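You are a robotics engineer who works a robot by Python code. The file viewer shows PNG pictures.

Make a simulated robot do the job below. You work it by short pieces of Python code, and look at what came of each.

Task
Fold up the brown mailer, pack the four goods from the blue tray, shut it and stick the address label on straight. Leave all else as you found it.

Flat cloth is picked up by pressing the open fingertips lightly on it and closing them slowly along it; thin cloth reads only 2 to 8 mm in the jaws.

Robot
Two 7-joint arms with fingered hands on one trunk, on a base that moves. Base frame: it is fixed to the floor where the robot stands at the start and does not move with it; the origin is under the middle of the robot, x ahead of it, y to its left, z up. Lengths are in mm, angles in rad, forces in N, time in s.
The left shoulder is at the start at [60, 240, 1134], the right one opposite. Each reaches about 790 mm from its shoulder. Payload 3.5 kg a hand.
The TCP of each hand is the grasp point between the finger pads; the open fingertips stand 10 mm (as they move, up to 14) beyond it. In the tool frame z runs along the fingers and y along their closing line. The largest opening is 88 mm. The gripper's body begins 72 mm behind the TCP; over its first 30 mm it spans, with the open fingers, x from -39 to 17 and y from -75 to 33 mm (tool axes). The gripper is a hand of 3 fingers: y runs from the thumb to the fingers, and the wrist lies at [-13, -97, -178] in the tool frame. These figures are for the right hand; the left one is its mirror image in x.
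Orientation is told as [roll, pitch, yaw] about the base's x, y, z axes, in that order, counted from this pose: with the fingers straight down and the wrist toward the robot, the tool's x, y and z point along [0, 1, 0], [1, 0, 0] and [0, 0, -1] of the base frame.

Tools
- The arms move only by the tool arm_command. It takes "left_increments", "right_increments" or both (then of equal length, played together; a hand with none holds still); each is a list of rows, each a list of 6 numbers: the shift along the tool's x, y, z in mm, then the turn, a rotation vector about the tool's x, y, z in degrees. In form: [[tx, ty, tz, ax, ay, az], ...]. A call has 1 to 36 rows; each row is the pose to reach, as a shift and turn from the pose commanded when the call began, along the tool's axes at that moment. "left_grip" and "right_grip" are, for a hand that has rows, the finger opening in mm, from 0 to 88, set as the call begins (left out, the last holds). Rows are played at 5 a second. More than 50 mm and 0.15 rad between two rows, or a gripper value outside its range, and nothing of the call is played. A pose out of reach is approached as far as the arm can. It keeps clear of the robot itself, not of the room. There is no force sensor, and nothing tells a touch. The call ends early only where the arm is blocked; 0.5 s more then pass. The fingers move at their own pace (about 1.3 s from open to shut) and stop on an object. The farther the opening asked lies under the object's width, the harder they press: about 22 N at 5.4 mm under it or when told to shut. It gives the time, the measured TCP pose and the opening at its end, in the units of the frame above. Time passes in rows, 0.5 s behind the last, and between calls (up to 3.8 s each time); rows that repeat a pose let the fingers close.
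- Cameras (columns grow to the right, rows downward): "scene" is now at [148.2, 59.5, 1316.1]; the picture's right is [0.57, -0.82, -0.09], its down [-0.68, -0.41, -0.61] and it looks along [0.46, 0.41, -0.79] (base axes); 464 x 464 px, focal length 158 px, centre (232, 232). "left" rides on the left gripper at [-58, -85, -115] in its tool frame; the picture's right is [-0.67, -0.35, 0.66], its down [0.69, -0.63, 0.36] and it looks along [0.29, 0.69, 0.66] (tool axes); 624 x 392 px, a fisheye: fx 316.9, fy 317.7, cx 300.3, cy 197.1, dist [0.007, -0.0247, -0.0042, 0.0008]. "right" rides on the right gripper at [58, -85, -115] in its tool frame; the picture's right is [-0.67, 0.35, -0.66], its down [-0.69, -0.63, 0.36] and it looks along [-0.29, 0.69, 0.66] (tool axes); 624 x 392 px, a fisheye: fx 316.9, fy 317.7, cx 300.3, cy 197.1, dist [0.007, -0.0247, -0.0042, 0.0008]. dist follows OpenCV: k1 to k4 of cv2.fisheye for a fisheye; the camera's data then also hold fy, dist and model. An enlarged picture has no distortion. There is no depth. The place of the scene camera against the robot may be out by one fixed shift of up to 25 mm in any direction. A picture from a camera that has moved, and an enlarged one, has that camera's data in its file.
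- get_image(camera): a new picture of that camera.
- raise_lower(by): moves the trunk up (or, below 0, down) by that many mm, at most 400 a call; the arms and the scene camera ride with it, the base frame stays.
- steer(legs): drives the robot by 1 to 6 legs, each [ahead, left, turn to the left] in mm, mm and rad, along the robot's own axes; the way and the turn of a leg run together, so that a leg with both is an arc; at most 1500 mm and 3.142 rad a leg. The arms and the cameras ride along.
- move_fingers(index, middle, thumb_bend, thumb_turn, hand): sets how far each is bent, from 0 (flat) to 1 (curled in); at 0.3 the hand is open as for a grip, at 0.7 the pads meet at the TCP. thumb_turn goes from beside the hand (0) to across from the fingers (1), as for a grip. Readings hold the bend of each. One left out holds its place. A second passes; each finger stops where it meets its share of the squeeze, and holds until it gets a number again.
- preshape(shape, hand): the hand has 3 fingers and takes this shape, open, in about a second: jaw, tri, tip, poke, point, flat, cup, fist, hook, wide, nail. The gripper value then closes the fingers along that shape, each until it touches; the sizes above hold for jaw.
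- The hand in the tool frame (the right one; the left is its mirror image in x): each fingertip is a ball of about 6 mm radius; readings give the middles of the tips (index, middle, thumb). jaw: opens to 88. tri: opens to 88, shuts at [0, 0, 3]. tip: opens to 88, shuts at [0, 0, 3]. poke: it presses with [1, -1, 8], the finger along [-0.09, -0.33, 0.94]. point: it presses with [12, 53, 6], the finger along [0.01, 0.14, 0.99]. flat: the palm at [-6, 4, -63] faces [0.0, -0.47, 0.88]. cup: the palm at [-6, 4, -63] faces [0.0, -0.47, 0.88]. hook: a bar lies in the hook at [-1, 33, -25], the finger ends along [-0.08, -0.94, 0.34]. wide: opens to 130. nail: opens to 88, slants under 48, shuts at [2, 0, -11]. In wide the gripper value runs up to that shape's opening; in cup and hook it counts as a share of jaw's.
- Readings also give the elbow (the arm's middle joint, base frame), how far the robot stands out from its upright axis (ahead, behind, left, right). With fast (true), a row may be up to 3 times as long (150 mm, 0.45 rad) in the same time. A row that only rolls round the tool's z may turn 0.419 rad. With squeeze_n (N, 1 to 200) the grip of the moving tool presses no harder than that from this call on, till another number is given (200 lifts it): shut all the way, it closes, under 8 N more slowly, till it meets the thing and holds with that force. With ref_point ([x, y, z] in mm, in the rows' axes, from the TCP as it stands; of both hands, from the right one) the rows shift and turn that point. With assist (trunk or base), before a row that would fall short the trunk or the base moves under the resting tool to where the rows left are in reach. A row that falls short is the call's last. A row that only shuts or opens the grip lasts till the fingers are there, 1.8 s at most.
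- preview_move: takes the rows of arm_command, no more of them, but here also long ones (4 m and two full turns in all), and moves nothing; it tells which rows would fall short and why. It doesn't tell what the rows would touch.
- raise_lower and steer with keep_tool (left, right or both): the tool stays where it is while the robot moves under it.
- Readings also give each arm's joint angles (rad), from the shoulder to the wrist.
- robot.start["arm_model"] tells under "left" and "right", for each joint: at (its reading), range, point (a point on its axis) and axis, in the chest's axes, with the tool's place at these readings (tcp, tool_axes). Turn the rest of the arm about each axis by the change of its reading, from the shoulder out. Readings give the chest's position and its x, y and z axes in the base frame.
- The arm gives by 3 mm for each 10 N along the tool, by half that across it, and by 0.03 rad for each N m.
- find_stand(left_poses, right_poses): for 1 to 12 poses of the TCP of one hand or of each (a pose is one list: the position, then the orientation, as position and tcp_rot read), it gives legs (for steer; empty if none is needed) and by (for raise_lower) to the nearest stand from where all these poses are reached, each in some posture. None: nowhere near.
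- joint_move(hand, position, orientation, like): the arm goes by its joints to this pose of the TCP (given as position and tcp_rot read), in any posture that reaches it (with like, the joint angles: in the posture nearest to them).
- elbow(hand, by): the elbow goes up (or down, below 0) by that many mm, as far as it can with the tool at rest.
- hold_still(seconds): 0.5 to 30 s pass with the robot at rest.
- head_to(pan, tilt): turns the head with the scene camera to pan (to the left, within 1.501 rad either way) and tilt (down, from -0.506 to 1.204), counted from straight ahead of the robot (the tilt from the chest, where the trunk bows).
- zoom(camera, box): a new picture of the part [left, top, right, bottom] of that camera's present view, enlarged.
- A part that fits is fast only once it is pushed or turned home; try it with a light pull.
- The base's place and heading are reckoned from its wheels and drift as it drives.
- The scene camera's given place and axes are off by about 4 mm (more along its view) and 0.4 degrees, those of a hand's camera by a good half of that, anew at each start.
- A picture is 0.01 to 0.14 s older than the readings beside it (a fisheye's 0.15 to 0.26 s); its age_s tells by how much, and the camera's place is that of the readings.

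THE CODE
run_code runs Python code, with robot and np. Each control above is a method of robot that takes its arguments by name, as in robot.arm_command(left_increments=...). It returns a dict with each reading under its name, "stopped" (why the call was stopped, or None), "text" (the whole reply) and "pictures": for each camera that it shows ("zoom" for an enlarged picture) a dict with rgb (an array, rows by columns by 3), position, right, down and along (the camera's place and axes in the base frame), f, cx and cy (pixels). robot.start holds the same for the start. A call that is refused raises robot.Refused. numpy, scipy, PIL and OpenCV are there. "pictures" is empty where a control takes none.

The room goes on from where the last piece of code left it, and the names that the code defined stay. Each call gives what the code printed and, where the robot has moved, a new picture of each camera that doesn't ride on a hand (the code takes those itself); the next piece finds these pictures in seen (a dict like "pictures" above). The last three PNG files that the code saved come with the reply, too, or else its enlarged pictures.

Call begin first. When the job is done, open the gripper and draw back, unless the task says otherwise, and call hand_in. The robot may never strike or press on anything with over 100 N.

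Request:
begin()

```text
The code runs in /workdir/runs/start0.
clock: 0.0
left_position: [357.2, 444.5, 978.1]
left_tcp_rot: [0.0, 0.0, 0.001]
left_grip_width: 87.5
left_shape: jaw
left_bend: [0.3, 0.3, 0.3, 0.97]
left_fingertips: [[-5.5, 48.7, 2.1], [8.9, 49.9, 2.7], [0.3, -50.1, 0.9]]
left_joint angles: [0.248, 2.562, -0.796, 2.292, 0.719, 0.049, 1.513]
left_elbow: [74.1, 420.9, 1373.4]
right_position: [404.3, 26.1, 1057.3]
right_tcp_rot: [0.0, 0.0, -0.001]
right_grip_width: 87.7
right_shape: jaw
right_bend: [0.3, 0.3, 0.3, 0.97]
right_fingertips: [[5.0, 49.1, 1.7], [-9.0, 50.8, 2.5], [0.1, -49.5, 0.8]]
right_joint angles: [2.199, 0.686, -1.511, 2.096, -2.292, 1.733, -1.754]
right_elbow: [337.5, -260.1, 1315.8]
trunk travel left (down, up): [-216.0, 239.0]
robot x, y, heading: [-2.1, -0.5, -0.002]
stands out: [468.0, 230.0, 513.0, 327.0]
chest position: [18.1, 0.8, 1139.4]
chest axes: [[0.9882, -0.0002, -0.153], [0.0, 1.0, -0.0014], [0.153, 0.0014, 0.9882]]
head pan, tilt: [0.618, 0.789]
at 0 s; pictures: scene
```

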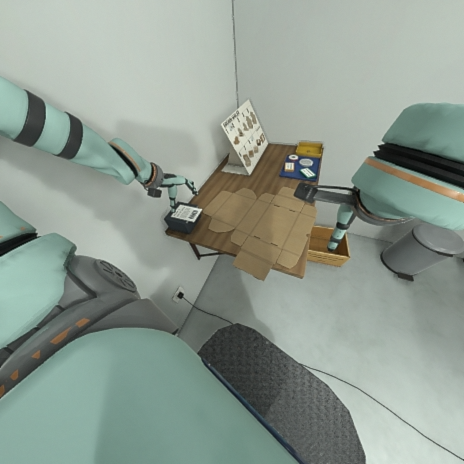

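```python
print(robot.start.keys())
print(robot.start['text'])
print(robot.start['arm_model'])
from PIL import Image
def save(p,name):
    Image.fromarray(p['rgb']).save(name)
r=robot.zoom(camera='scene',box=[155,90,355,290]);print(r['text']);save(r['pictures']['zoom'],'a.png')
print({k:v for k,v in r['pictures']['zoom'].items() if k!='rgb'}, r['pictures']['zoom']['rgb'].shape)
r=robot.zoom(camera='scene',box=[205,95,285,175]);save(r['pictures']['zoom'],'b.png')
r=robot.zoom(camera='scene',box=[265,125,335,195]);save(r['pictures']['zoom'],'c.png')
```

```text
dict_keys(['stopped', 'text', 'clock', 'left_position', 'left_tcp_rot', 'left_grip_width', 'left_shape', 'left_bend', 'left_fingertips', 'left_joint angles', 'left_elbow', 'right_position', 'right_tcp_rot', 'right_grip_width', 'right_shape', 'right_bend', 'right_fingertips', 'right_joint angles', 'right_elbow', 'trunk travel left (down, up)', 'robot x, y, heading', 'stands out', 'chest position', 'chest axes', 'head pan, tilt', 'pictures', 'arm_model'])
clock: 0.0
left_position: [357.2, 444.5, 978.1]
left_tcp_rot: [0.0, 0.0, 0.001]
left_grip_width: 87.5
left_shape: jaw
left_bend: [0.3, 0.3, 0.3, 0.97]
left_fingertips: [[-5.5, 48.7, 2.1], [8.9, 49.9, 2.7], [0.3, -50.1, 0.9]]
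left_joint angles: [0.248, 2.562, -0.796, 2.292, 0.719, 0.049, 1.513]
left_elbow: [74.1, 420.9, 1373.4]
right_position: [404.3, 26.1, 1057.3]
right_tcp_rot: [0.0, 0.0, -0.001]
right_grip_width: 87.7
right_shape: jaw
right_bend: [0.3, 0.3, 0.3, 0.97]
right_fingertips: [[5.0, 49.1, 1.7], [-9.0, 50.8, 2.5], [0.1, -49.5, 0.8]]
right_joint angles: [2.199, 0.686, -1.511, 2.096, -2.292, 1.733, -1.754]
right_elbow: [337.5, -260.1, 1315.8]
trunk travel left (down, up): [-216.0, 239.0]
robot x, y, heading: [-2.1, -0.5, -0.002]
stands out: [468.0, 230.0, 513.0, 327.0]
chest position: [18.1, 0.8, 1139.4]
chest axes: [[0.9882, -0.0002, -0.153], [0.0, 1.0, -0.0014], [0.153, 0.0014, 0.9882]]
head pan, tilt: [0.618, 0.789]
{'left': {'at': [0.24836, 2.56284, -0.79552, 2.29232, 0.71977, 0.04817, 1.51285], 'range': [[-1.15192, 2.96706], [-0.40143, 2.56563], [-2.56563, 2.56563], [0.03491, 2.51327], [-2.86234, 2.86234], [-2.86234, 2.86234], [-3.00197, 3.00197]], 'point': [[37.1, 171.4, 1.1], [41.9, 238.6, 1.8], [27.6, 288.5, 75.8], [17.6, 420.4, 242.4], [95.2, 446.6, 192.5], [234.4, 455.0, 57.0], [273.9, 455.1, 18.8]], 'axis': [[0.0009, -0.9549, -0.2968], [0.9688, -0.0727, 0.237], [0.1589, -0.5516, -0.8189], [-0.5587, 0.6336, -0.5352], [-0.7161, -0.043, 0.6967], [-0.9608, -0.05, -0.2727], [-0.7181, -0.0013, 0.696]], 'slides': [False, False, False, False, False, False, False], 'tcp': [357.6, 442.6, -103.7], 'tool_axes': [[-0.0002, 1.0, 0.0016], [0.988, 0.0, 0.1546], [0.1546, 0.0016, -0.988]]}, 'right': {'at': [2.19964, 0.68539, -1.51163, 2.09649, -2.29127, 1.73329, -1.75493], 'range': [[-1.15192, 2.96706], [-0.40143, 2.56563], [-2.56563, 2.56563], [0.03491, 2.51327], [-2.86234, 2.86234], [-2.86234, 2.86234], [-3.00197, 3.00197]], 'point': [[37.1, -174.6, 0.6], [53.2, -232.7, 30.8], [120.8, -250.6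, 88.0], [286.2, -264.7, 221.1], [295.6, -170.4, 206.5], [267.8, 11.0, 142.2], [307.3, 11.1, 103.9]], 'axis': [[-0.0005, -0.9557, 0.2942], [0.5901, -0.2378, -0.7715], [0.748, -0.1987, 0.6333], [-0.607, 0.1811, 0.7738], [-0.1432, 0.9328, -0.3307], [-0.2335, 0.1604, -0.9591], [0.718, 0.0016, -0.696]], 'slides': [False, False, False, False, False, False, False], 'tcp': [391.0, 24.0, -18.5], 'tool_axes': [[-0.0003, 1.0, 0.002], [0.988, 0.0, 0.1545], [0.1545, 0.0021, -0.988]]}}
2.32 times; it has an f, cx and cy of its own
{'position': array([ 148.2,   59.5, 1316.1]), 'right': array([ 0.5721, -0.8155, -0.0875]), 'down': array([-0.6795, -0.4116, -0.6074]), 'along': array([ 0.4593,  0.4069, -0.7896]), 'f': 366.3, 'cx': 178.6, 'cy': 329.4, 'age_s': 0.132} (464, 464, 3)
at 0 s; pictures: a.png, b.png, c.png
```

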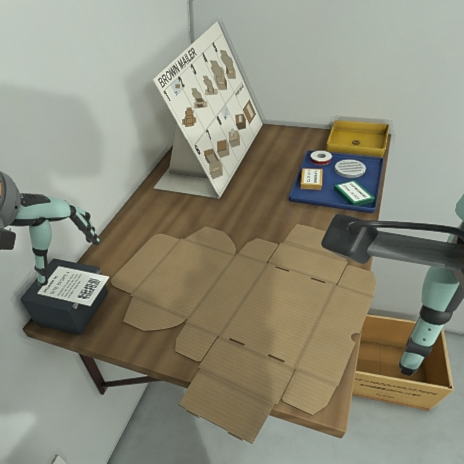

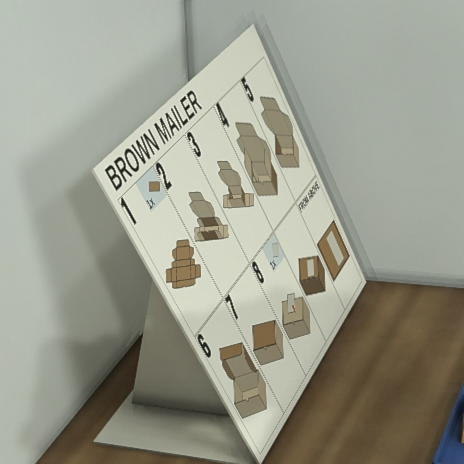

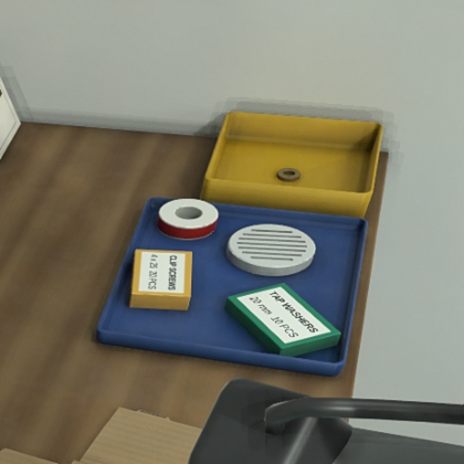

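```python
import cv2, json, math
from scipy.spatial.transform import Rotation as Rot
np.set_printoptions(precision=3,suppress=True,linewidth=160)
R0=np.array([[0,1,0],[1,0,0],[0,0,-1.]]).T
def rpy2R(rpy): return Rot.from_euler('xyz',rpy).as_matrix()@R0
def R2rpy(R): return Rot.from_matrix(R@R0.T).as_euler('xyz')
ST=dict(robot.start)
def upd(r):
    for k,v in r.items():
        if k not in('pictures',): ST[k]=v
    return r
def ray(p,u,v):
    if 'dist' in p and p.get('dist') is not None:
        fx=p['f'];fy=p.get('fy',fx)
        K=np.array([[fx,0,p['cx']],[0,fy,p['cy']],[0,0,1.]])
        x,y=cv2.fisheye.undistortPoints(np.array([[[u,v]]],float),K,np.array(p['dist'],float))[0,0]
    else:
        x=(u-p['cx'])/p['f'];y=(v-p['cy'])/p['f']
    d=x*np.array(p['right'])+y*np.array(p['down'])+np.array(p['along'])
    return np.array(p['position'],float),d/np.linalg.norm(d)
def onz(p,u,v,z):
    o,d=ray(p,u,v);return o+d*(z-o[2])/d[2]
def tri(*obs):
    A=np.zeros((3,3));b=np.zeros(3);rs=[]
    for p,u,v in obs:
        o,d=ray(p,u,v);M=np.eye(3)-np.outer(d,d);A+=M;b+=M@o;rs.append((M,o))
    x=np.linalg.solve(A,b)
    return x,[round(float(np.linalg.norm(M@(x-o))),1) for M,o in rs]
def proj(p,X):
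    X=np.atleast_2d(np.array(X,float))-np.array(p['position'])
    c=np.stack([X@np.array(p['right']),X@np.array(p['down']),X@np.array(p['along'])],1)
    if 'dist' in p and p.get('dist') is not None:
        r=np.hypot(c[:,0],c[:,1]);th=np.arctan2(r,c[:,2]);k=p['dist']
        td=th*(1+k[0]*th**2+k[1]*th**4+k[2]*th**6+k[3]*th**8)
        s=td/np.maximum(r,1e-9)
        return np.stack([p['cx']+p['f']*s*c[:,0],p['cy']+p.get('fy',p['f'])*s*c[:,1]],1)
    return np.stack([p['cx']+p['f']*c[:,0]/c[:,2],p['cy']+p['f']*c[:,1]/c[:,2]],1)
def img(cam,name=None):
    r=robot.get_image(camera=cam);p=r['pictures'][cam]
    if name: save(p,name)
    return p
def zoom(cam,box,name=None):
    r=robot.zoom(camera=cam,box=[int(b) for b in box]);p=r['pictures']['zoom']
    if name: save(p,name)
    return p
pl=img('left','a.png');pr=img('right','b.png');ps=img('scene')
print({k:v for k,v in pl.items() if k!='rgb'})
z0=zoom('scene',[155,90,355,290])
```

```text
{'position': array([ 273.2,  387.2, 1093.2]), 'right': array([-0.349, -0.672, -0.653]), 'down': array([-0.63 ,  0.684, -0.367]), 'along': array([ 0.694,  0.284, -0.662]), 'f': 316.9, 'cx': 300.3, 'cy': 197.1, 'fy': 317.7, 'dist': array([ 0.007, -0.025, -0.004,  0.001]), 'model': 'fisheye', 'age_s': 0.163}
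at 0 s; pictures: a.png, b.png
```

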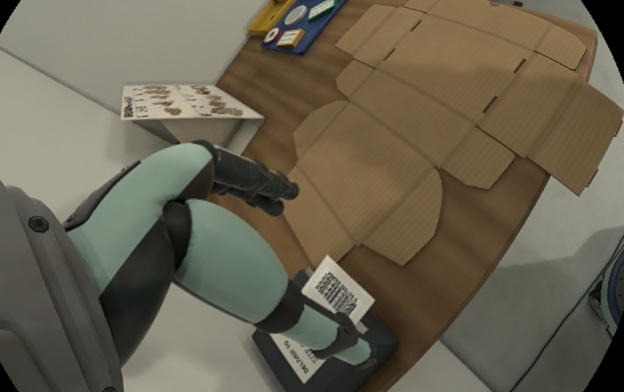

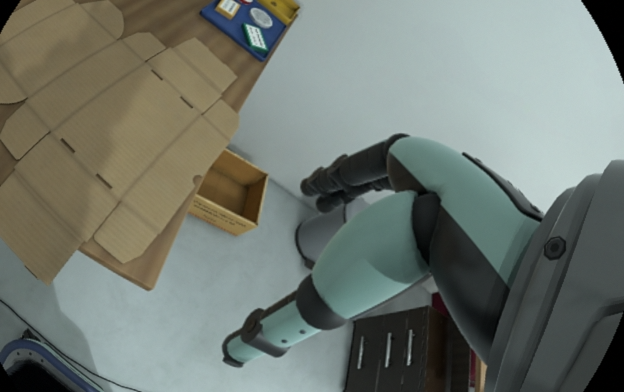

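```python
for a,b,c in [((237,343),(68,145),(490,104)),((276,359),(103,181),(519,66)),((282,268),(157,75),(390,54)),((317,279),(187,101),(414,25))]:
    print(tri((z0,*a),(pr,*b),(pl,*c)), tri((pr,*b),(pl,*c)))
zr=zoom('right',[0,0,300,300],'a.png')
zl=zoom('left',[280,0,624,300],'b.png')
print(zr['rgb'].shape,zl['rgb'].shape)
```

```text
(array([496.591, 242.259, 761.181]), [8.3, 6.6, 2.3]) (array([491.607, 246.363, 766.031]), [0.3, 0.3])
(array([501.448, 167.326, 760.683]), [8.4, 7.0, 1.7]) (array([496.095, 172.373, 765.457]), [0.6, 0.6])
(array([712.35 , 256.089, 761.533]), [8.4, 6.9, 2.2]) (array([703.028, 259.234, 766.224]), [0.2, 0.2])
(array([720.983, 181.944, 760.883]), [7.0, 6.5, 0.7]) (array([712.17 , 186.103, 766.339]), [0.5, 0.5])
(624, 624, 3) (624, 624, 3)
at 0 s; pictures: a.png, b.png
```

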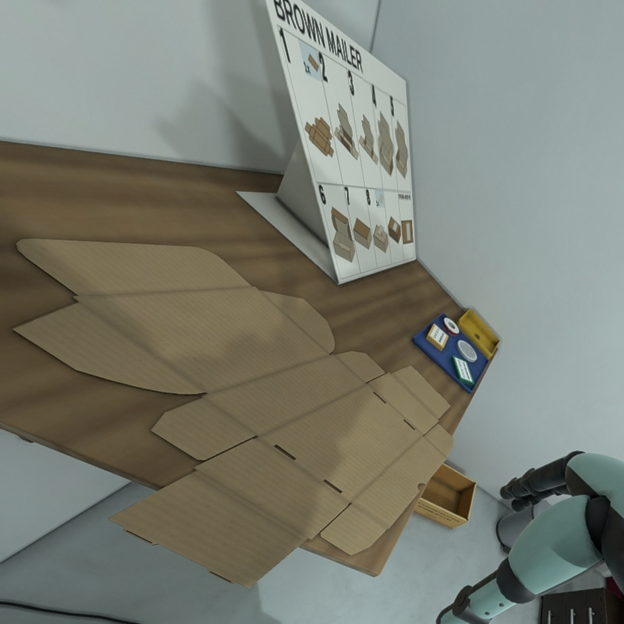

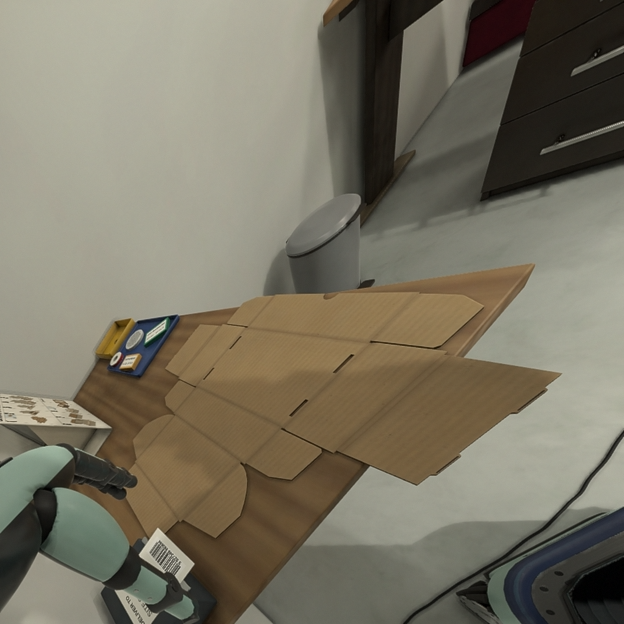

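```python
from PIL import ImageDraw
def ortho(p,z,x0,x1,y0,y1,s=1.0,name=None,grid=50):
    # image: up = +x, left=+y
    H=int((x1-x0)*s);W=int((y1-y0)*s)
    xs=x1-(np.arange(H)+.5)/s;ys=y1-(np.arange(W)+.5)/s
    X,Y=np.meshgrid(xs,ys,indexing='ij')
    P=np.stack([X.ravel(),Y.ravel(),np.full(X.size,z)],1)
    uv=proj(p,P).astype(np.float32)
    fr=((P-p['position'])@p['along'])>0
    uv[~fr]=-1
    o=cv2.remap(p['rgb'],uv[:,0].reshape(H,W),uv[:,1].reshape(H,W),cv2.INTER_CUBIC)
    im=Image.fromarray(o);d=ImageDraw.Draw(im,'RGBA')
    if grid:
        for x in range(int(math.ceil(x0/grid))*grid,int(x1)+1,grid):
            d.line([(0,(x1-x)*s),(W,(x1-x)*s)],fill=(0,255,255,60));d.text((2,(x1-x)*s),str(x),fill=(255,255,0,255))
        for y in range(int(math.ceil(y0/grid))*grid,int(y1)+1,grid):
            d.line([((y1-y)*s,0),((y1-y)*s,H)],fill=(0,255,255,60));d.text(((y1-y)*s+2,2),str(y),fill=(255,255,0,255))
    if name: im.save(name)
    return im
ortho(pl,765,250,1400,-100,900,0.9,'a.png',100)
ortho(zr,765,250,1400,-100,900,0.9,'b.png',100)
ortho(z0,760,250,1400,-100,900,0.9,'c.png',100)
```

```text
at 0 s; pictures: a.png, b.png, c.png
```

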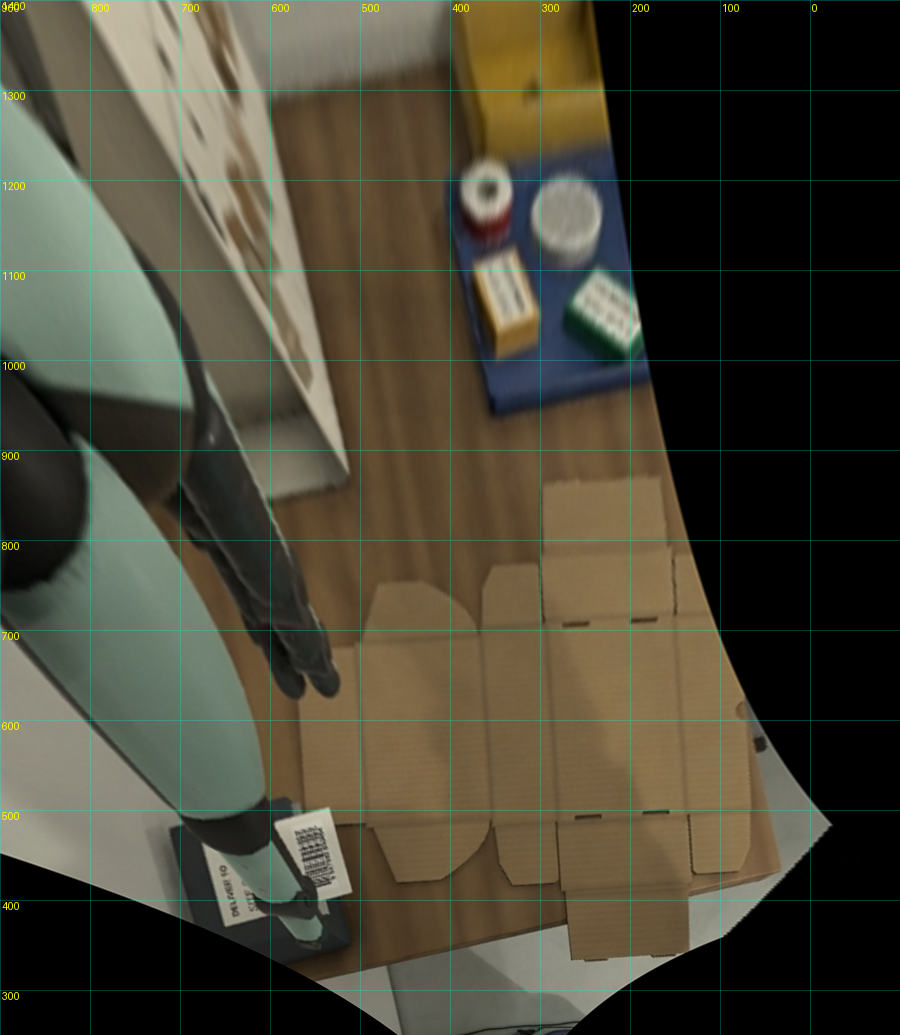

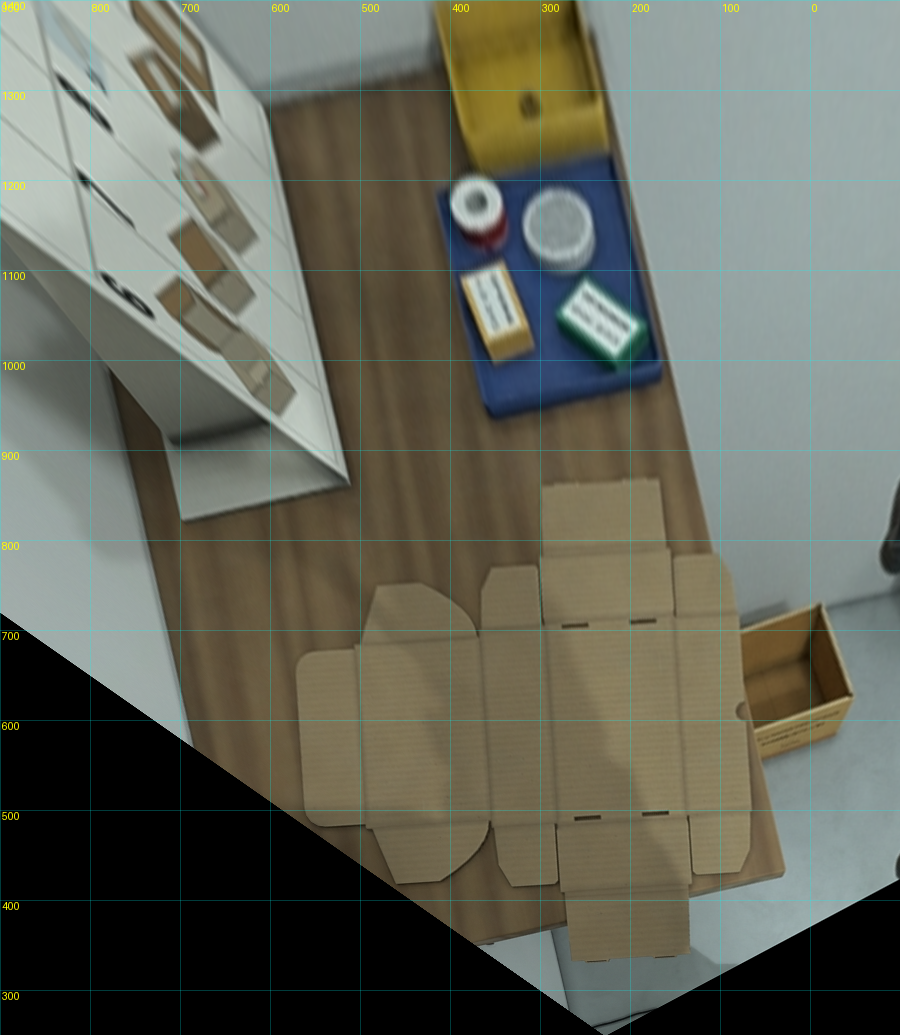

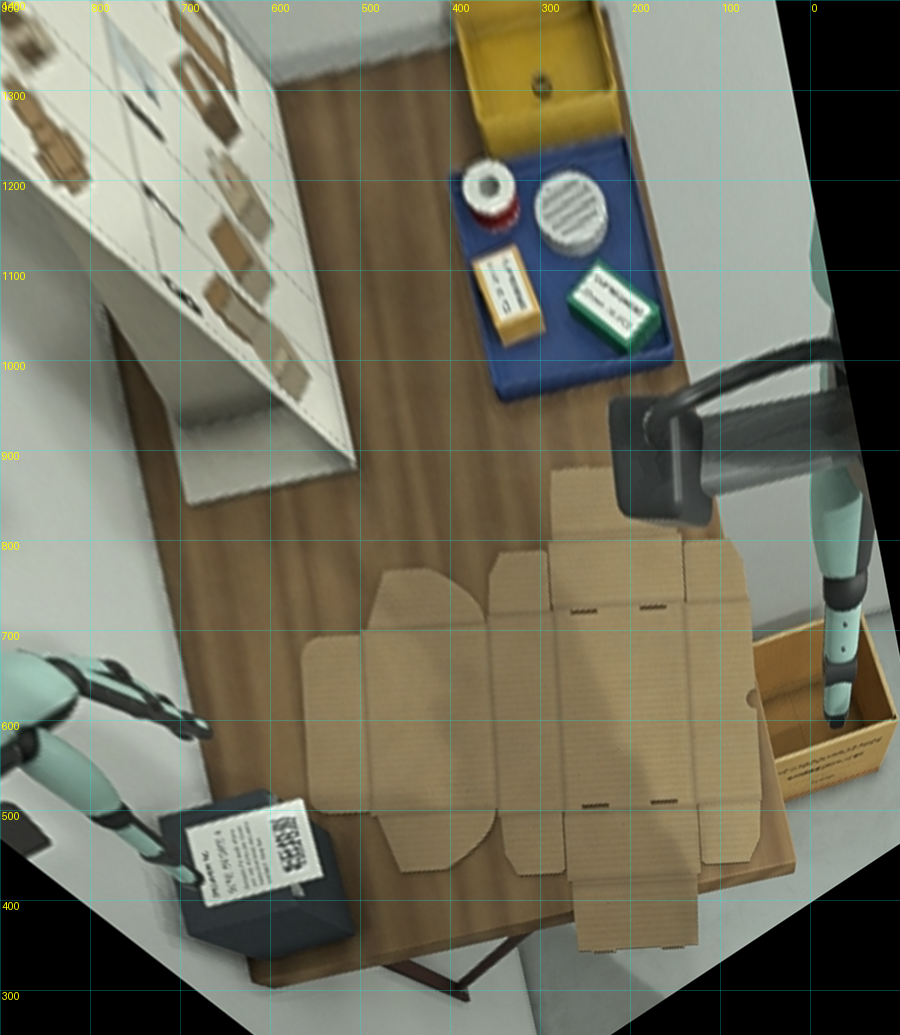

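```python
def pix_of(pz,u,v,pbase):
    o,d=ray(pz,u,v);return proj(pbase,o+d*1000)[0]
for uv in [(270,0),(410,80),(415,260),(338,283)]:
    print(pix_of(zr,*uv,pr))
print(tri((z0,222,196),(zr,338,283)),tri((z0,264,123),(zr,415,260)),tri((z0,217,22),(zr,408,80)))
z1=zoom('scene',[213,95,275,157],'a.png');z2=zoom('scene',[220,120,280,180],'b.png')
```

```text
[ 152.44  -125.556]
[ 231.465 -126.438]
[213.675 -49.105]
[139.137 -19.521]
(array([741.851, 414.312, 865.142]), [5.9, 5.9]) (array([1129.796,  518.185,  835.063]), [10.6, 10.6]) (array([1148.584,  675.08 , 1048.218]), [3.5, 3.5])
at 0 s; pictures: a.png, b.png
```

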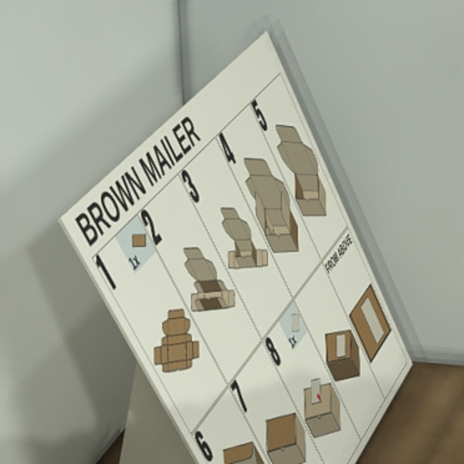

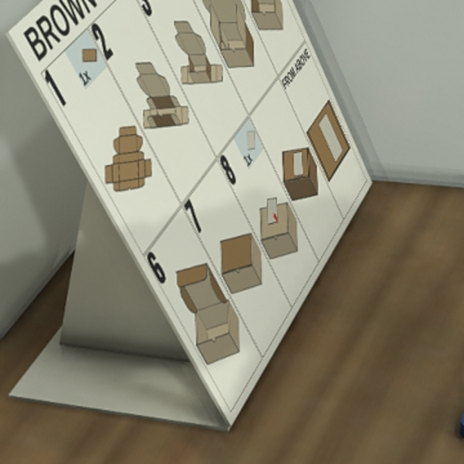

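```python
upd(robot.head_to(pan=-0.5,tilt=0.8));s1=img('scene','a.png')
upd(robot.head_to(pan=-1.4,tilt=0.7));s2=img('scene','b.png')
upd(robot.head_to(pan=0.0,tilt=0.8));s3=img('scene')
ortho(s1,0,-500,2000,-1500,1000,0.36,'c.png',250)
```

```text
at 5 s; pictures: scene, a.png, b.png, c.png
```

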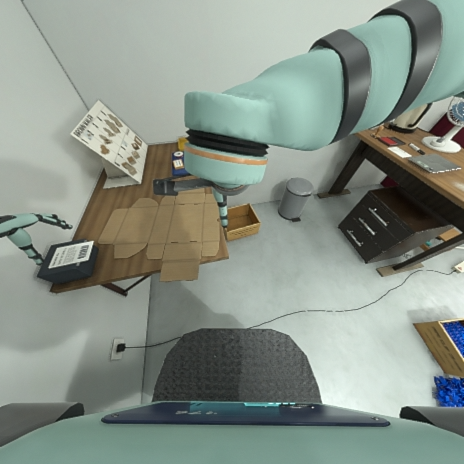

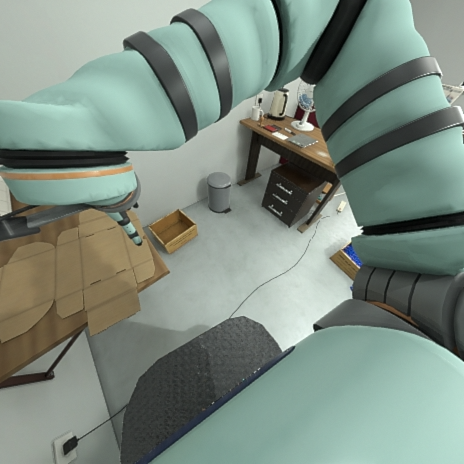

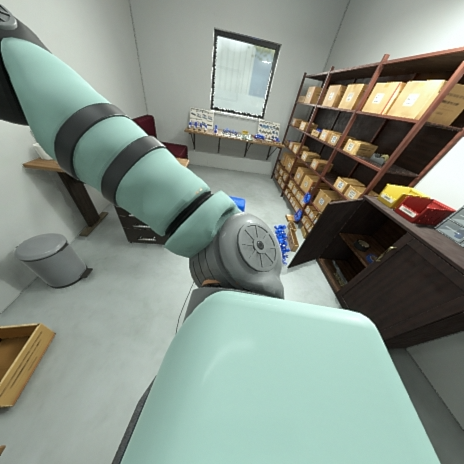

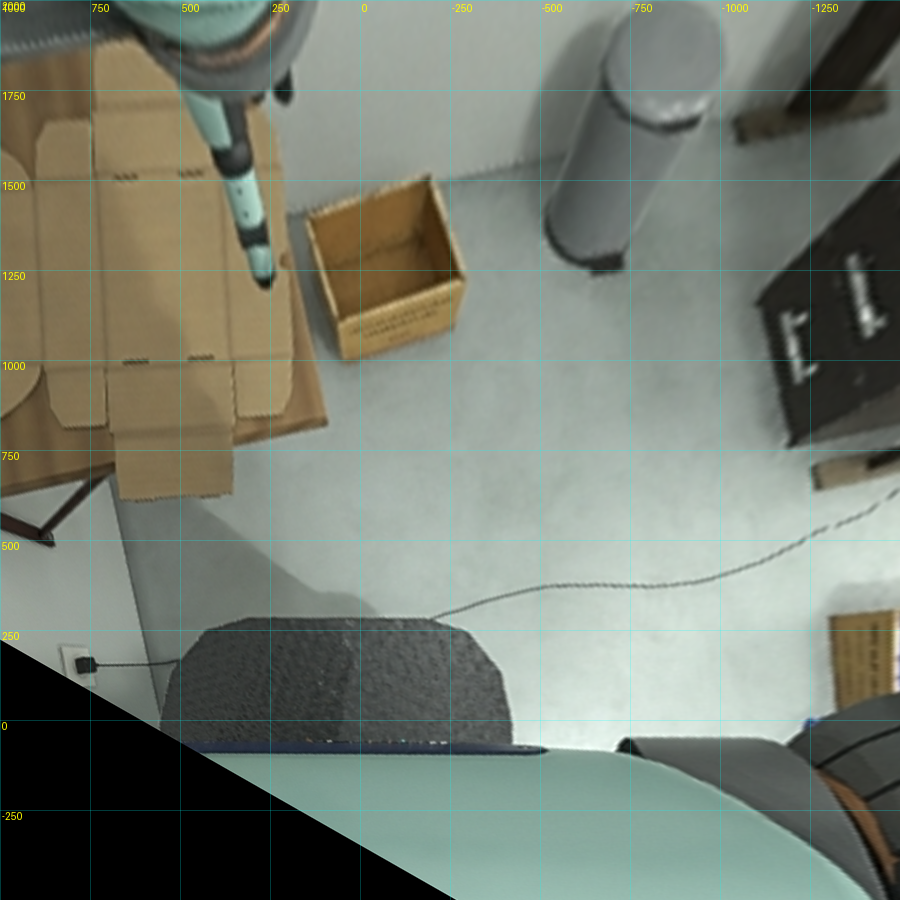

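```python
r=upd(robot.steer(legs=[[0,-420,0],[600,0,0]]));print(r['text'])
upd(robot.head_to(pan=0.8,tilt=0.8));s=img('scene','a.png')
```

```text
clock: 10.7
left_position: [947.4, 23.7, 978.1]
left_tcp_rot: [-0.002, 0.004, -0.002]
left_grip_width: 87.5
left_shape: jaw
left_bend: [0.3, 0.3, 0.3, 0.97]
left_fingertips: [[-5.5, 48.7, 2.1], [8.9, 49.9, 2.7], [0.3, -50.1, 0.9]]
left_joint angles: [0.258, 2.567, -0.806, 2.297, 0.717, 0.052, 1.51]
left_elbow: [657.4, 2.0, 1373.2]
right_position: [993.9, -394.2, 1057.6]
right_tcp_rot: [-0.001, 0.004, -0.002]
right_grip_width: 87.7
right_shape: jaw
right_bend: [0.3, 0.3, 0.3, 0.97]
right_fingertips: [[5.0, 49.1, 1.7], [-9.0, 50.8, 2.5], [0.1, -49.5, 0.8]]
right_joint angles: [2.203, 0.686, -1.51, 2.101, -2.29, 1.737, -1.752]
right_elbow: [923.4, -682.6, 1312.2]
trunk travel left (down, up): [-216.0, 239.0]
robot x, y, heading: [587.5, -418.1, -0.004]
stands out: [469.0, 230.0, 513.0, 326.0]
chest position: [608.7, -419.5, 1138.3]
chest axes: [[0.9878, -0.002, -0.1559], [0.0018, 1.0, -0.0014], [0.1559, 0.0011, 0.9878]]
head pan, tilt: [0.0, 0.801]
at 12 s; pictures: scene, a.png
```

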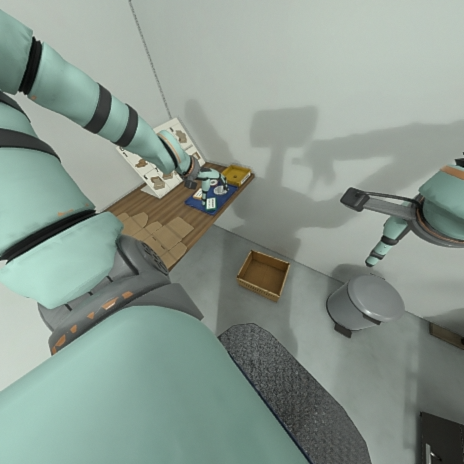

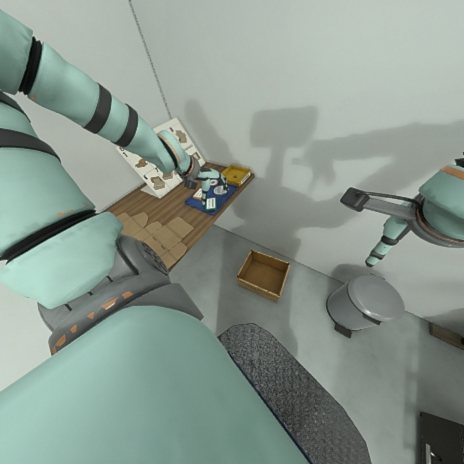

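```python
r=upd(robot.steer(legs=[[40,0,0],[0,0,1.635]]));print(r['text'])
upd(robot.head_to(pan=0.0,tilt=0.6));s=img('scene','a.png')
pl=img('left','b.png');pr=img('right','c.png')
```

```text
clock: 16.9
left_position: [156.2, -96.8, 978.5]
left_tcp_rot: [-0.004, 0.003, 1.648]
left_grip_width: 87.5
left_shape: jaw
left_bend: [0.3, 0.3, 0.3, 0.97]
left_fingertips: [[-5.5, 48.7, 2.1], [8.9, 49.9, 2.7], [0.3, -50.1, 0.9]]
left_joint angles: [0.246, 2.564, -0.794, 2.292, 0.721, 0.051, 1.513]
left_elbow: [201.1, -381.1, 1374.0]
right_position: [568.6, -18.7, 1058.3]
right_tcp_rot: [0.0, 0.003, 1.645]
right_grip_width: 87.7
right_shape: jaw
right_bend: [0.3, 0.3, 0.3, 0.97]
right_fingertips: [[5.0, 49.1, 1.7], [-9.0, 50.8, 2.5], [0.1, -49.5, 0.8]]
right_joint angles: [2.199, 0.686, -1.511, 2.096, -2.29, 1.733, -1.756]
right_elbow: [863.3, -64.9, 1316.6]
trunk travel left (down, up): [-216.0, 239.0]
robot x, y, heading: [627.8, -418.6, 1.645]
stands out: [468.0, 264.0, 513.0, 326.0]
chest position: [623.4, -401.5, 1138.4]
chest axes: [[-0.0748, 0.9854, -0.1528], [-0.9971, -0.076, -0.0017], [-0.0133, 0.1522, 0.9883]]
head pan, tilt: [0.801, 0.801]
at 18 s; pictures: scene, a.png, b.png, c.png
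```

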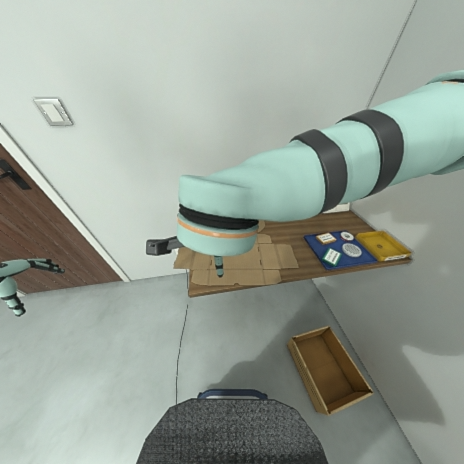

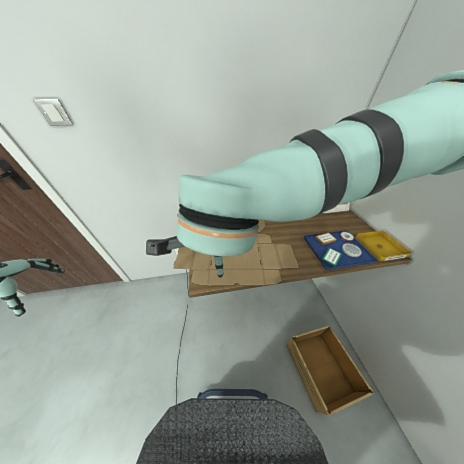

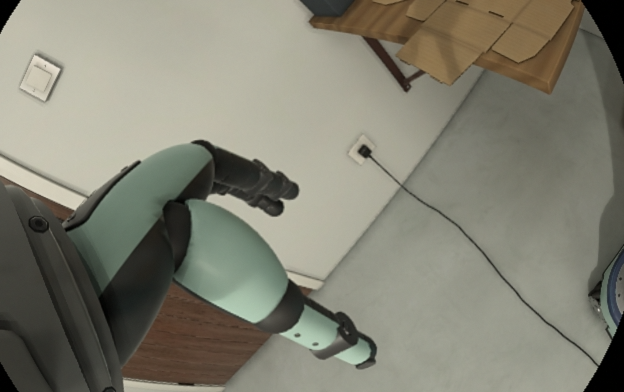

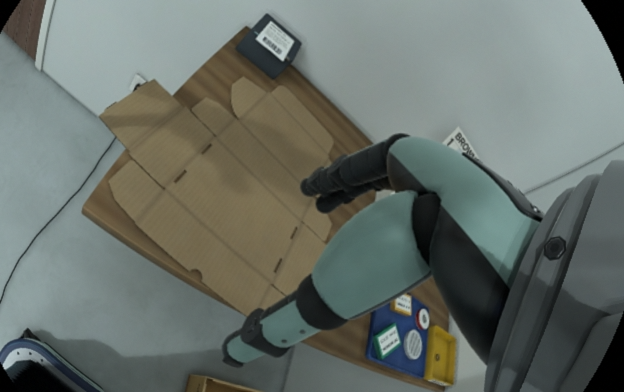

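```python
from scipy.spatial.transform import Slerp
CMD={}
def meas(h): return np.array(ST[h+'_position'],float),rpy2R(ST[h+'_tcp_rot'])
def sync(h=None):
    for k in ([h] if h else ['left','right']): CMD[k]=meas(k)
sync()
def interp(a,b,t):
    dR=Rot.from_matrix(a[1].T@b[1]).as_rotvec()
    return a[0]+(b[0]-a[0])*t, a[1]@Rot.from_rotvec(dR*t).as_matrix()
def nsteps(a,b,step,astep):
    return max(1,int(math.ceil(np.linalg.norm(b[0]-a[0])/step-1e-6)),int(math.ceil(Rot.from_matrix(a[1].T@b[1]).magnitude()/astep-1e-6)))
def rows_of(c,poses):
    return [[float(v) for v in np.r_[c[1].T@(p-c[0]),np.degrees(Rot.from_matrix(c[1].T@R).as_rotvec())]] for p,R in poses]
def densify(way,step,astep):
    hs=list(way);n=len(way[hs[0]]);out={h:[] for h in hs};cur={h:CMD[h] for h in hs}
    for i in range(n):
        tg={h:(np.array(way[h][i][0],float),cur[h][1] if way[h][i][1] is None else way[h][i][1]) for h in hs}
        k=max(nsteps(cur[h],tg[h],step,astep) for h in hs)
        for h in hs:
            out[h]+=[interp(cur[h],tg[h],(j+1)/k) for j in range(k)];cur[h]=tg[h]
    return out
def go(left=None,right=None,lg=None,rg=None,step=35,astep=0.12,quiet=False,**kw):
    way={}
    for h,w in(('left',left),('right',right)):
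        if w is not None: way[h]=[w] if isinstance(w,tuple) else w
    P=densify(way,step,astep);N=len(next(iter(P.values())));r=None
    for i in range(0,N,36):
        a=dict(kw)
        for h in P: a[h+'_increments']=rows_of(CMD[h],P[h][i:i+36])
        if i==0:
            if lg is not None:a['left_grip']=lg
            if rg is not None:a['right_grip']=rg
        r=upd(robot.arm_command(**a))
        if r['stopped']:
            print('STOPPED',r['stopped']);print(r['text'][:600])
            for h in P: sync(h)
            break
        for h in P: CMD[h]=P[h][min(i+35,N-1)]
    if not quiet:
        for h in P:
            m=meas(h);print(h,'at',m[0],'err',m[0]-CMD[h][0],'rot err',round(Rot.from_matrix(m[1].T@CMD[h][1]).magnitude(),3),'grip',ST[h+'_grip_width'],'t',ST['clock'])
    return r
def prev(left=None,right=None,step=120,astep=0.4):
    way={}
    for h,w in(('left',left),('right',right)):
        if w is not None: way[h]=[w] if isinstance(w,tuple) else w
    P=densify(way,step,astep)
    r=robot.preview_move(**{h+'_increments':rows_of(CMD[h],P[h][:36]) for h in P});print(r['text']);return r
def Rz(a): return Rot.from_euler('z',a).as_matrix()
HD=1.645
Rd=rpy2R([0,0,HD])
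Rt=Rz(HD)@Rot.from_euler('xyz',[0,-0.35,-1.0]).as_matrix()@R0
prev(right=([880,30,1020],Rt))
```

```text
every row is in reach
right fingertips at the last pose, as now bent (base frame): [[916.0, 61.0, 1038.0], [925.0, 50.0, 1037.0], [844.0, 1.0, 1005.0]]
at 18 s; pictures: scene
```

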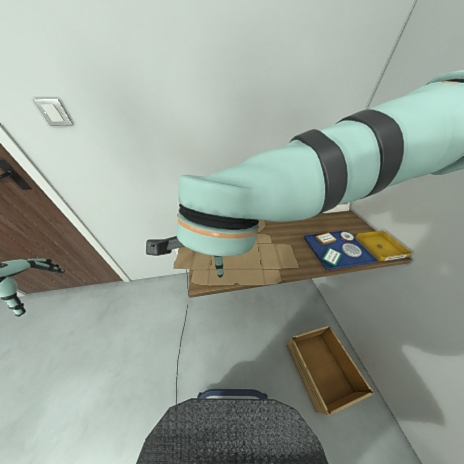

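```python
go(right=([900,60,1000],Rt))
pr=img('right','a.png')
print(proj(pr,[[870,520,765],[1290,615,765],[1050,640,900]]))
```

```text
right at [ 900.9   57.8 1000.6] err [ 0.9 -2.2  0.6] rot err 0.005 grip 87.6 t 20.9
[[ 46.314  59.358]
 [200.821  85.818]
 [157.483  -0.029]]
at 21 s; pictures: scene, a.png
```

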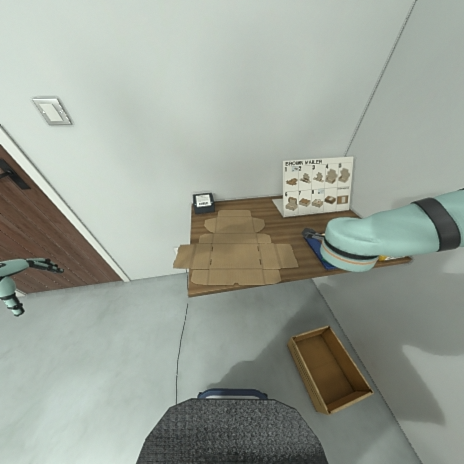

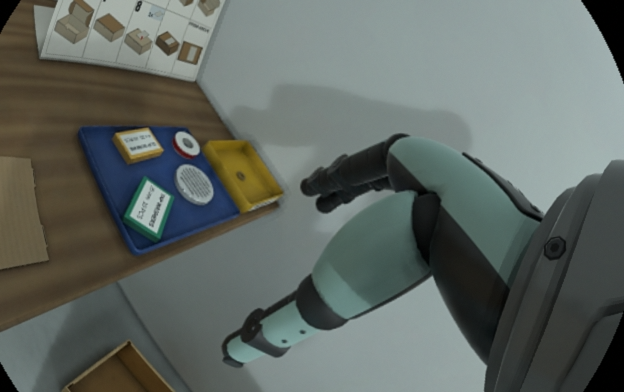

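```python
pr_tray=pr
def campose(h,P,R):
    s=1 if h=='right' else -1
    base=img0[h]
    return dict(position=P+R@base['pos'],right=R@base['right'],down=R@base['down'],along=R@base['along'],f=316.9,fy=317.7,cx=300.3,cy=197.1,dist=np.array([0.007,-0.0247,-0.0042,0.0008]))
img0={}
for h,p in(('right',pr),('left',pl)):
    P,R=meas(h);img0[h]=dict(pos=R.T@(p['position']-P),right=R.T@p['right'],down=R.T@p['down'],along=R.T@p['along'])
print(img0)
Rt2=Rot.from_rotvec(np.array([1,0.2,0])*0.45).as_matrix()@Rt
P2=np.array([1020,150,1040.])
print(proj(campose('right',P2,Rt2),[[870,520,765],[1290,615,765],[1050,640,900],[1270,740,1060],[850,640,1060]]))
prev(right=(P2,Rt2))
```

```text
{'right': {'pos': array([  56.798,  -85.182, -114.894]), 'right': array([-0.671,  0.348, -0.655]), 'down': array([-0.685, -0.63 ,  0.367]), 'along': array([-0.285,  0.694,  0.661])}, 'left': {'pos': array([ -58.161,  -85.709, -113.998]), 'right': array([-0.67 , -0.35 ,  0.655]), 'down': array([ 0.686, -0.628,  0.366]), 'along': array([0.284, 0.695, 0.661])}}
[[-20.152 253.972]
 [159.746 208.336]
 [ 65.845 141.07 ]
 [166.343  66.295]
 [-11.626  37.217]]
right hand would fall short: row 2 (row 2: joint 3, 5 at its end (1 is at the shoulder); short by 74.0 mm and 0.227 rad; another posture of the arm reaches the last pose; with assist the robot looks for a place from which the rows are in reach)
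right fingertips at the last pose, as now bent (base frame): [[1057.0, 172.0, 1068.0], [1066.0, 163.0, 1062.0], [982.0, 131.0, 1018.0]]
at 21 s; pictures: scene
```

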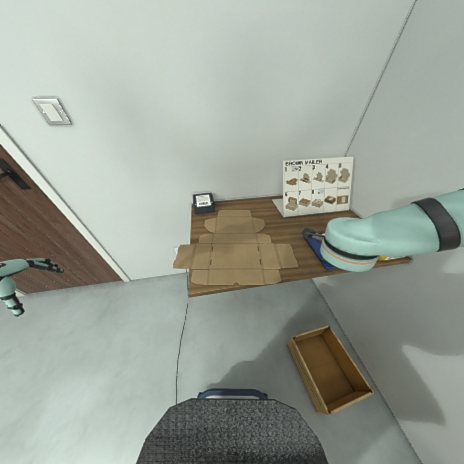

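```python
AM=robot.start['arm_model']
from scipy.optimize import least_squares
def rodr(a,t):
    K=np.array([[0,-a[2],a[1]],[a[2],0,-a[0]],[-a[1],a[0],0]]);return np.eye(3)+math.sin(t)*K+(1-math.cos(t))*K@K
ARM={h:dict(at=np.array(AM[h]['at']),rng=np.array(AM[h]['range']),pt=np.array(AM[h]['point']),ax=np.array(AM[h]['axis'])/np.linalg.norm(AM[h]['axis'],axis=1)[:,None],tcp=np.array(AM[h]['tcp']),R=Rot.from_matrix(np.array(AM[h]['tool_axes']).T).as_matrix()) for h in AM}
def chest(): return np.array(ST['chest position'],float),Rot.from_matrix(np.array(ST['chest axes']).T).as_matrix()
def fk(h,q,ch=None,full=False):
    A=ARM[h];cp,cR=ch or chest();R=cR.copy();t=cp.copy();pts=[];axs=[]
    for i in range(7):
        pts.append(R@A['pt'][i]+t);axs.append(R@A['ax'][i])
        Ri=rodr(A['ax'][i],q[i]-A['at'][i]);t=t+R@(A['pt'][i]-Ri@A['pt'][i]);R=R@Ri
    P=R@A['tcp']+t;Rr=R@A['R']
    return (P,Rr,np.array(pts),np.array(axs)) if full else (P,Rr)
def ik(h,P,R,q0,ch=None,it=60,marg=0.03):
    A=ARM[h];q=np.array(q0,float);lo=A['rng'][:,0]+marg;hi=A['rng'][:,1]-marg;ch=ch or chest();q=np.clip(q,lo,hi)
    for k in range(it):
        p,r,pts,axs=fk(h,q,ch,True)
        e=np.r_[(P-p)/300,Rot.from_matrix(R@r.T).as_rotvec()]
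        if np.linalg.norm(e)<1e-3:break
        J=np.vstack([np.cross(axs,p-pts).T/300,axs.T]);w=np.ones(7)
        for _ in range(3):
            Jw=J*w;dq=w*(Jw.T@np.linalg.solve(Jw@Jw.T+2e-3*np.eye(6),e))
            bad=((q<=lo+1e-6)&(dq<0))|((q>=hi-1e-6)&(dq>0))
            if not bad.any():break
            w[bad]=0
        m=np.abs(dq).max()
        if m>0.4:dq*=0.4/m
        q=np.clip(q+dq,lo,hi)
    return q,np.linalg.norm(e)
def margin(h,q): A=ARM[h];return np.minimum(q-A['rng'][:,0],A['rng'][:,1]-q)
def sols(h,P,R,n=30,ch=None,seed=0):
    rs=np.random.RandomState(seed);A=ARM[h];out=[]
    for i in range(n):
        q,e=ik(h,np.array(P,float),R,rs.uniform(A['rng'][:,0],A['rng'][:,1]),ch)
        if e<2e-3: out.append(q)
    out.sort(key=lambda q:-margin(h,q).min());return out
for h in('left','right'):
    p,r=fk(h,ST[h+'_joint angles']);print(p-meas(h)[0],Rot.from_matrix(r.T@meas(h)[1]).magnitude(),ST[h+'_joint angles'])
import time;t=time.time()
for q in sols('right',P2,Rt2,40): print(q,margin('right',q).min().round(2),fk('right',q,full=True)[2][3])
print(time.time()-t)
for q in sols('right',[750,50,900],Rd,40): print(q,margin('right',q).min().round(2),fk('right',q,full=True)[2][3])
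```

```text
[ 2.267 -2.249  1.448] 0.0036419657127338767 [0.25, 2.571, -0.798, 2.292, 0.719, 0.059, 1.511]
[ 2.033 -2.969  1.736] 0.003740840925976034 [2.224, 1.19, -2.178, 2.321, -2.786, 2.107, -1.351]
[ 0.554  0.7    0.071  2.115  0.478 -2.095  1.922] 0.4 [1030.008 -181.917  933.021]
[ 0.587  1.12  -0.212  2.118  2.449  2.158 -2.242] 0.4 [1105.528 -192.33  1023.601]
[ 0.614  0.346  0.282  2.119  0.161 -1.907  1.467] 0.39 [ 938.149 -167.78   892.286]
[ 0.674  0.167  0.402  2.123  0.007 -1.776  1.23 ] 0.39 [ 885.308 -159.18   887.391]
[ 0.675  1.307 -0.404  2.123  0.92  -2.118  2.584] 0.39 [1123.862 -194.009 1075.981]
[ 0.727  0.052  0.49   2.126 -0.086 -1.681  1.075] 0.39 [ 849.978 -153.221  890.749]
[ 0.778 -0.037  0.569  2.129 -0.155 -1.599  0.95 ] 0.36 [ 821.774 -148.316  897.369]
[ 0.802 -0.072  0.603  2.131 -0.181 -1.566  0.9  ] 0.33 [ 810.501 -146.335  901.041]
[ 1.091  1.556 -0.985  2.145  1.023 -1.981  2.826] 0.18 [1128.207 -191.66  1165.327]
[ 2.152 -0.282  2.269  2.142  2.751  0.646  1.861] 0.11 [ 657.121 -100.666 1201.709]
[ 0.626  0.305  0.308  2.121  2.066  1.88  -2.929] 0.07 [ 926.322 -165.868  890.155]
[ 2.054 -0.346  2.146  2.146  2.625  0.682  2.049] 0.06 [ 650.861 -102.086 1171.801]
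[ 0.635  0.276  0.327  2.121  2.061  1.859 -2.947] 0.05 [ 917.822 -164.534  888.968]
[ 0.636  0.273  0.329  2.121  2.06   1.857 -2.949] 0.05 [ 916.958 -164.375  888.88 ]
[ 2.049 -0.349  2.14   2.146  2.62   0.684  2.057] 0.05 [ 650.664 -102.167 1170.468]
[ 1.013 -0.291  0.887  2.142  2.072  1.323  2.95 ] 0.05 [ 738.465 -132.676  941.738]
[ 1.137 -0.366  1.042  2.147 -0.368 -1.215  0.395] 0.04 [ 711.835 -126.929  967.222]
[ 0.985 -0.27   0.851  2.141  2.066  1.351  2.969] 0.03 [ 745.73  -134.135  936.023]
[ 2.204 -0.24   2.336  2.14   2.832  0.631  1.74 ] 0.03 [ 662.601 -100.007 1218.787]
[ 2.349 -0.075  2.535  2.131  0.283 -0.626 -1.517] 0.03 [ 690.027  -99.77  1273.495]
[-1.122  2.274  1.069  1.999  1.058 -1.712  2.972] 0.03 [1090.926 -194.698 1247.926]
[ 0.982 -0.267  0.847  2.141  2.065  1.354  2.972] 0.03 [ 746.675 -134.298  935.336]
[-1.122  2.274  1.069  1.999  1.058 -1.712  2.972] 0.03 [1090.926 -194.698 1247.926]
[-1.122  2.274  1.069  1.999  1.058 -1.712  2.972] 0.03 [1090.926 -194.698 1247.926]
[-1.122  2.274  1.069  1.999  1.058 -1.712  2.972] 0.03 [1090.926 -194.698 1247.926]
[ 1.009  1.533 -0.883  2.142  2.832  2.002 -1.668] 0.03 [1129.335 -192.31  1154.319]
[ 1.012  1.533 -0.887  2.143  2.832  2.002 -1.666] 0.03 [1129.294 -192.266 1154.66 ]
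0.8140883445739746
[ 0.496 -0.099 -0.048  2.229  0.753 -2.457  1.024] 0.28 [ 808.728 -224.452  856.25 ]
[ 0.495 -0.118 -0.038  2.229  0.732 -2.449  0.997] 0.28 [ 803.516 -226.041  856.677]
[ 0.66   0.598 -0.451  2.24   1.239 -2.32   1.71 ] 0.27 [ 984.936 -155.512  922.224]
[ 0.722  0.713 -0.545  2.244  1.263 -2.225  1.775] 0.27 [1007.486 -143.039  949.04 ]
[ 0.963  0.976 -0.863  2.257  1.275 -1.936  1.916] 0.26 [1045.519 -113.571 1033.91 ]
[ 1.536  1.154 -1.547  2.271  1.198 -1.499  2.104] 0.24 [1040.213  -85.112 1166.644]
[ 2.223  0.918 -2.371  2.254 -2.693  0.979 -1.209] 0.17 [ 944.465  -77.842 1303.706]
[ 0.494 -0.237  0.026  2.229  0.593 -2.387  0.825] 0.16 [ 771.248 -235.405  861.936]
[ 0.499 -0.317  0.073  2.229  1.907  2.337  2.118] 0.08 [ 749.909 -241.041  868.001]
[ 0.608  0.476 -0.367  2.237  2.517  2.403  2.948] 0.05 [ 958.063 -168.644  898.909]
[ 0.502 -0.349  0.092  2.229  0.459 -2.315  0.66 ] 0.05 [ 741.447 -243.158  871.001]
[ 0.722  0.713 -0.545  2.244  2.821  2.225 -2.95 ] 0.04 [1007.59  -143.004  949.157]
[ 0.503 -0.361  0.099  2.23   1.897  2.306  2.095] 0.04 [ 738.522 -243.96   872.089]
[ 1.513  1.154 -1.519  2.271 -2.822  1.515 -1.928] 0.04 [1041.554  -85.801 1162.191]
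[ 0.504 -0.367  0.103  2.23   0.439 -2.303  0.635] 0.03 [ 736.837 -244.336  872.764]
[ 0.715  0.702 -0.536  2.244  2.807  2.234 -2.968] 0.03 [1005.62  -144.166  946.451]
[ 1.481  1.152 -1.482  2.271 -2.832  1.536 -1.955] 0.03 [1043.317  -86.812 1155.811]
[ 1.481  1.152 -1.482  2.271 -2.832  1.536 -1.955] 0.03 [1043.317  -86.812 1155.812]
[ 0.714  0.7   -0.534  2.244  2.804  2.236 -2.972] 0.03 [1005.213 -144.429  945.877]
[ 1.481  1.152 -1.482  2.271 -2.832  1.535 -1.954] 0.03 [1043.3   -86.8  1155.86]
[ 0.714  0.7   -0.534  2.244  2.804  2.236 -2.972] 0.03 [1005.241 -144.394  945.933]
[ 1.481  1.152 -1.483  2.271 -2.832  1.535 -1.954] 0.03 [1043.276  -86.785 1155.926]
[ 1.481  1.152 -1.482  2.271 -2.832  1.536 -1.955] 0.03 [1043.315  -86.811 1155.817]
at 21 s; pictures: none, as the robot has not moved
```

```python
def jm(h,P,R,like=None):
    a=dict(hand=h,position=[float(x) for x in P],orientation=[float(x) for x in R2rpy(R)])
    if like is not None:a['like']=[float(x) for x in like]
    r=upd(robot.joint_move(**a));CMD[h]=(np.array(P,float),R)
    m=meas(h)
    if r['stopped'] or np.linalg.norm(m[0]-P)>6: print('JM',r['stopped']);sync(h)
    print(h,'at',m[0],'q',ST[h+'_joint angles'],'elbow',ST[h+'_elbow'],'t',ST['clock'])
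    return r
Rt2=Rz(0.25)@Rt2
P2=np.array([1020,100,1060.])
print(proj(campose('right',P2,Rt2),[[870,520,765],[1290,615,765],[1050,640,900],[1270,740,1060],[850,640,1060]]))
q,e=ik('right',P2,Rt2,[0.6,0.9,-0.1,2.1,0.6,-2.1,2.1]);print(q,e)
jm('right',P2,Rt2,q)
pr=img('right','a.png')
```

```text
[[ 28.396 232.018]
 [204.27  219.744]
 [120.549 149.432]
 [218.535  91.383]
 [ 49.575  51.705]]
[ 0.288  1.054  0.21   2.331  0.837 -1.894  1.98 ] 3.6774299502922806e-05
right at [1021.1  102.2 1059.1] q [0.178, 1.436, 0.103, 2.325, 0.876, -1.717, 2.286] elbow [1154.2, -276.9, 1093.8] t 25.0
at 25 s; pictures: scene, a.png
```

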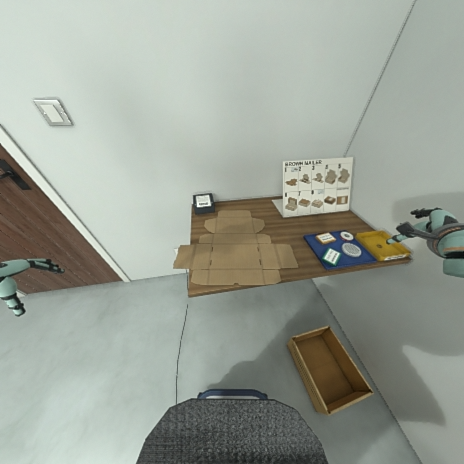

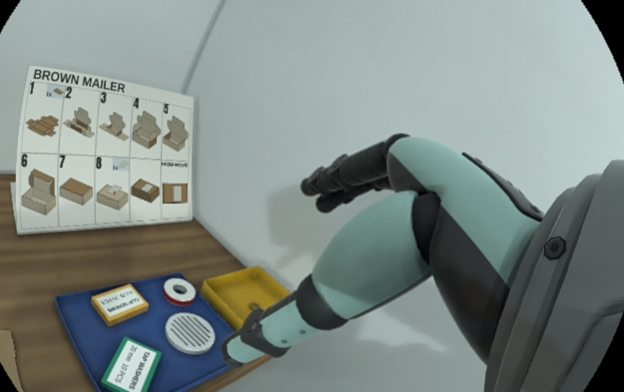

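```python
a=zoom('right',[15,70,110,155],'a.png');b=zoom('right',[95,80,195,160],'b.png');c=zoom('right',[10,145,105,230],'c.png');d=zoom('right',[95,145,195,225],'d.png')
print(a['f'],a['rgb'].shape)
Image.fromarray(np.hstack([c['rgb'],d['rgb']]) if c['rgb'].shape[0]==d['rgb'].shape[0] else c['rgb']).save('c.png')
import os;os.remove('d.png')
```

```text
826.4 (624, 624, 3)
at 25 s; pictures: a.png, b.png, c.png
```

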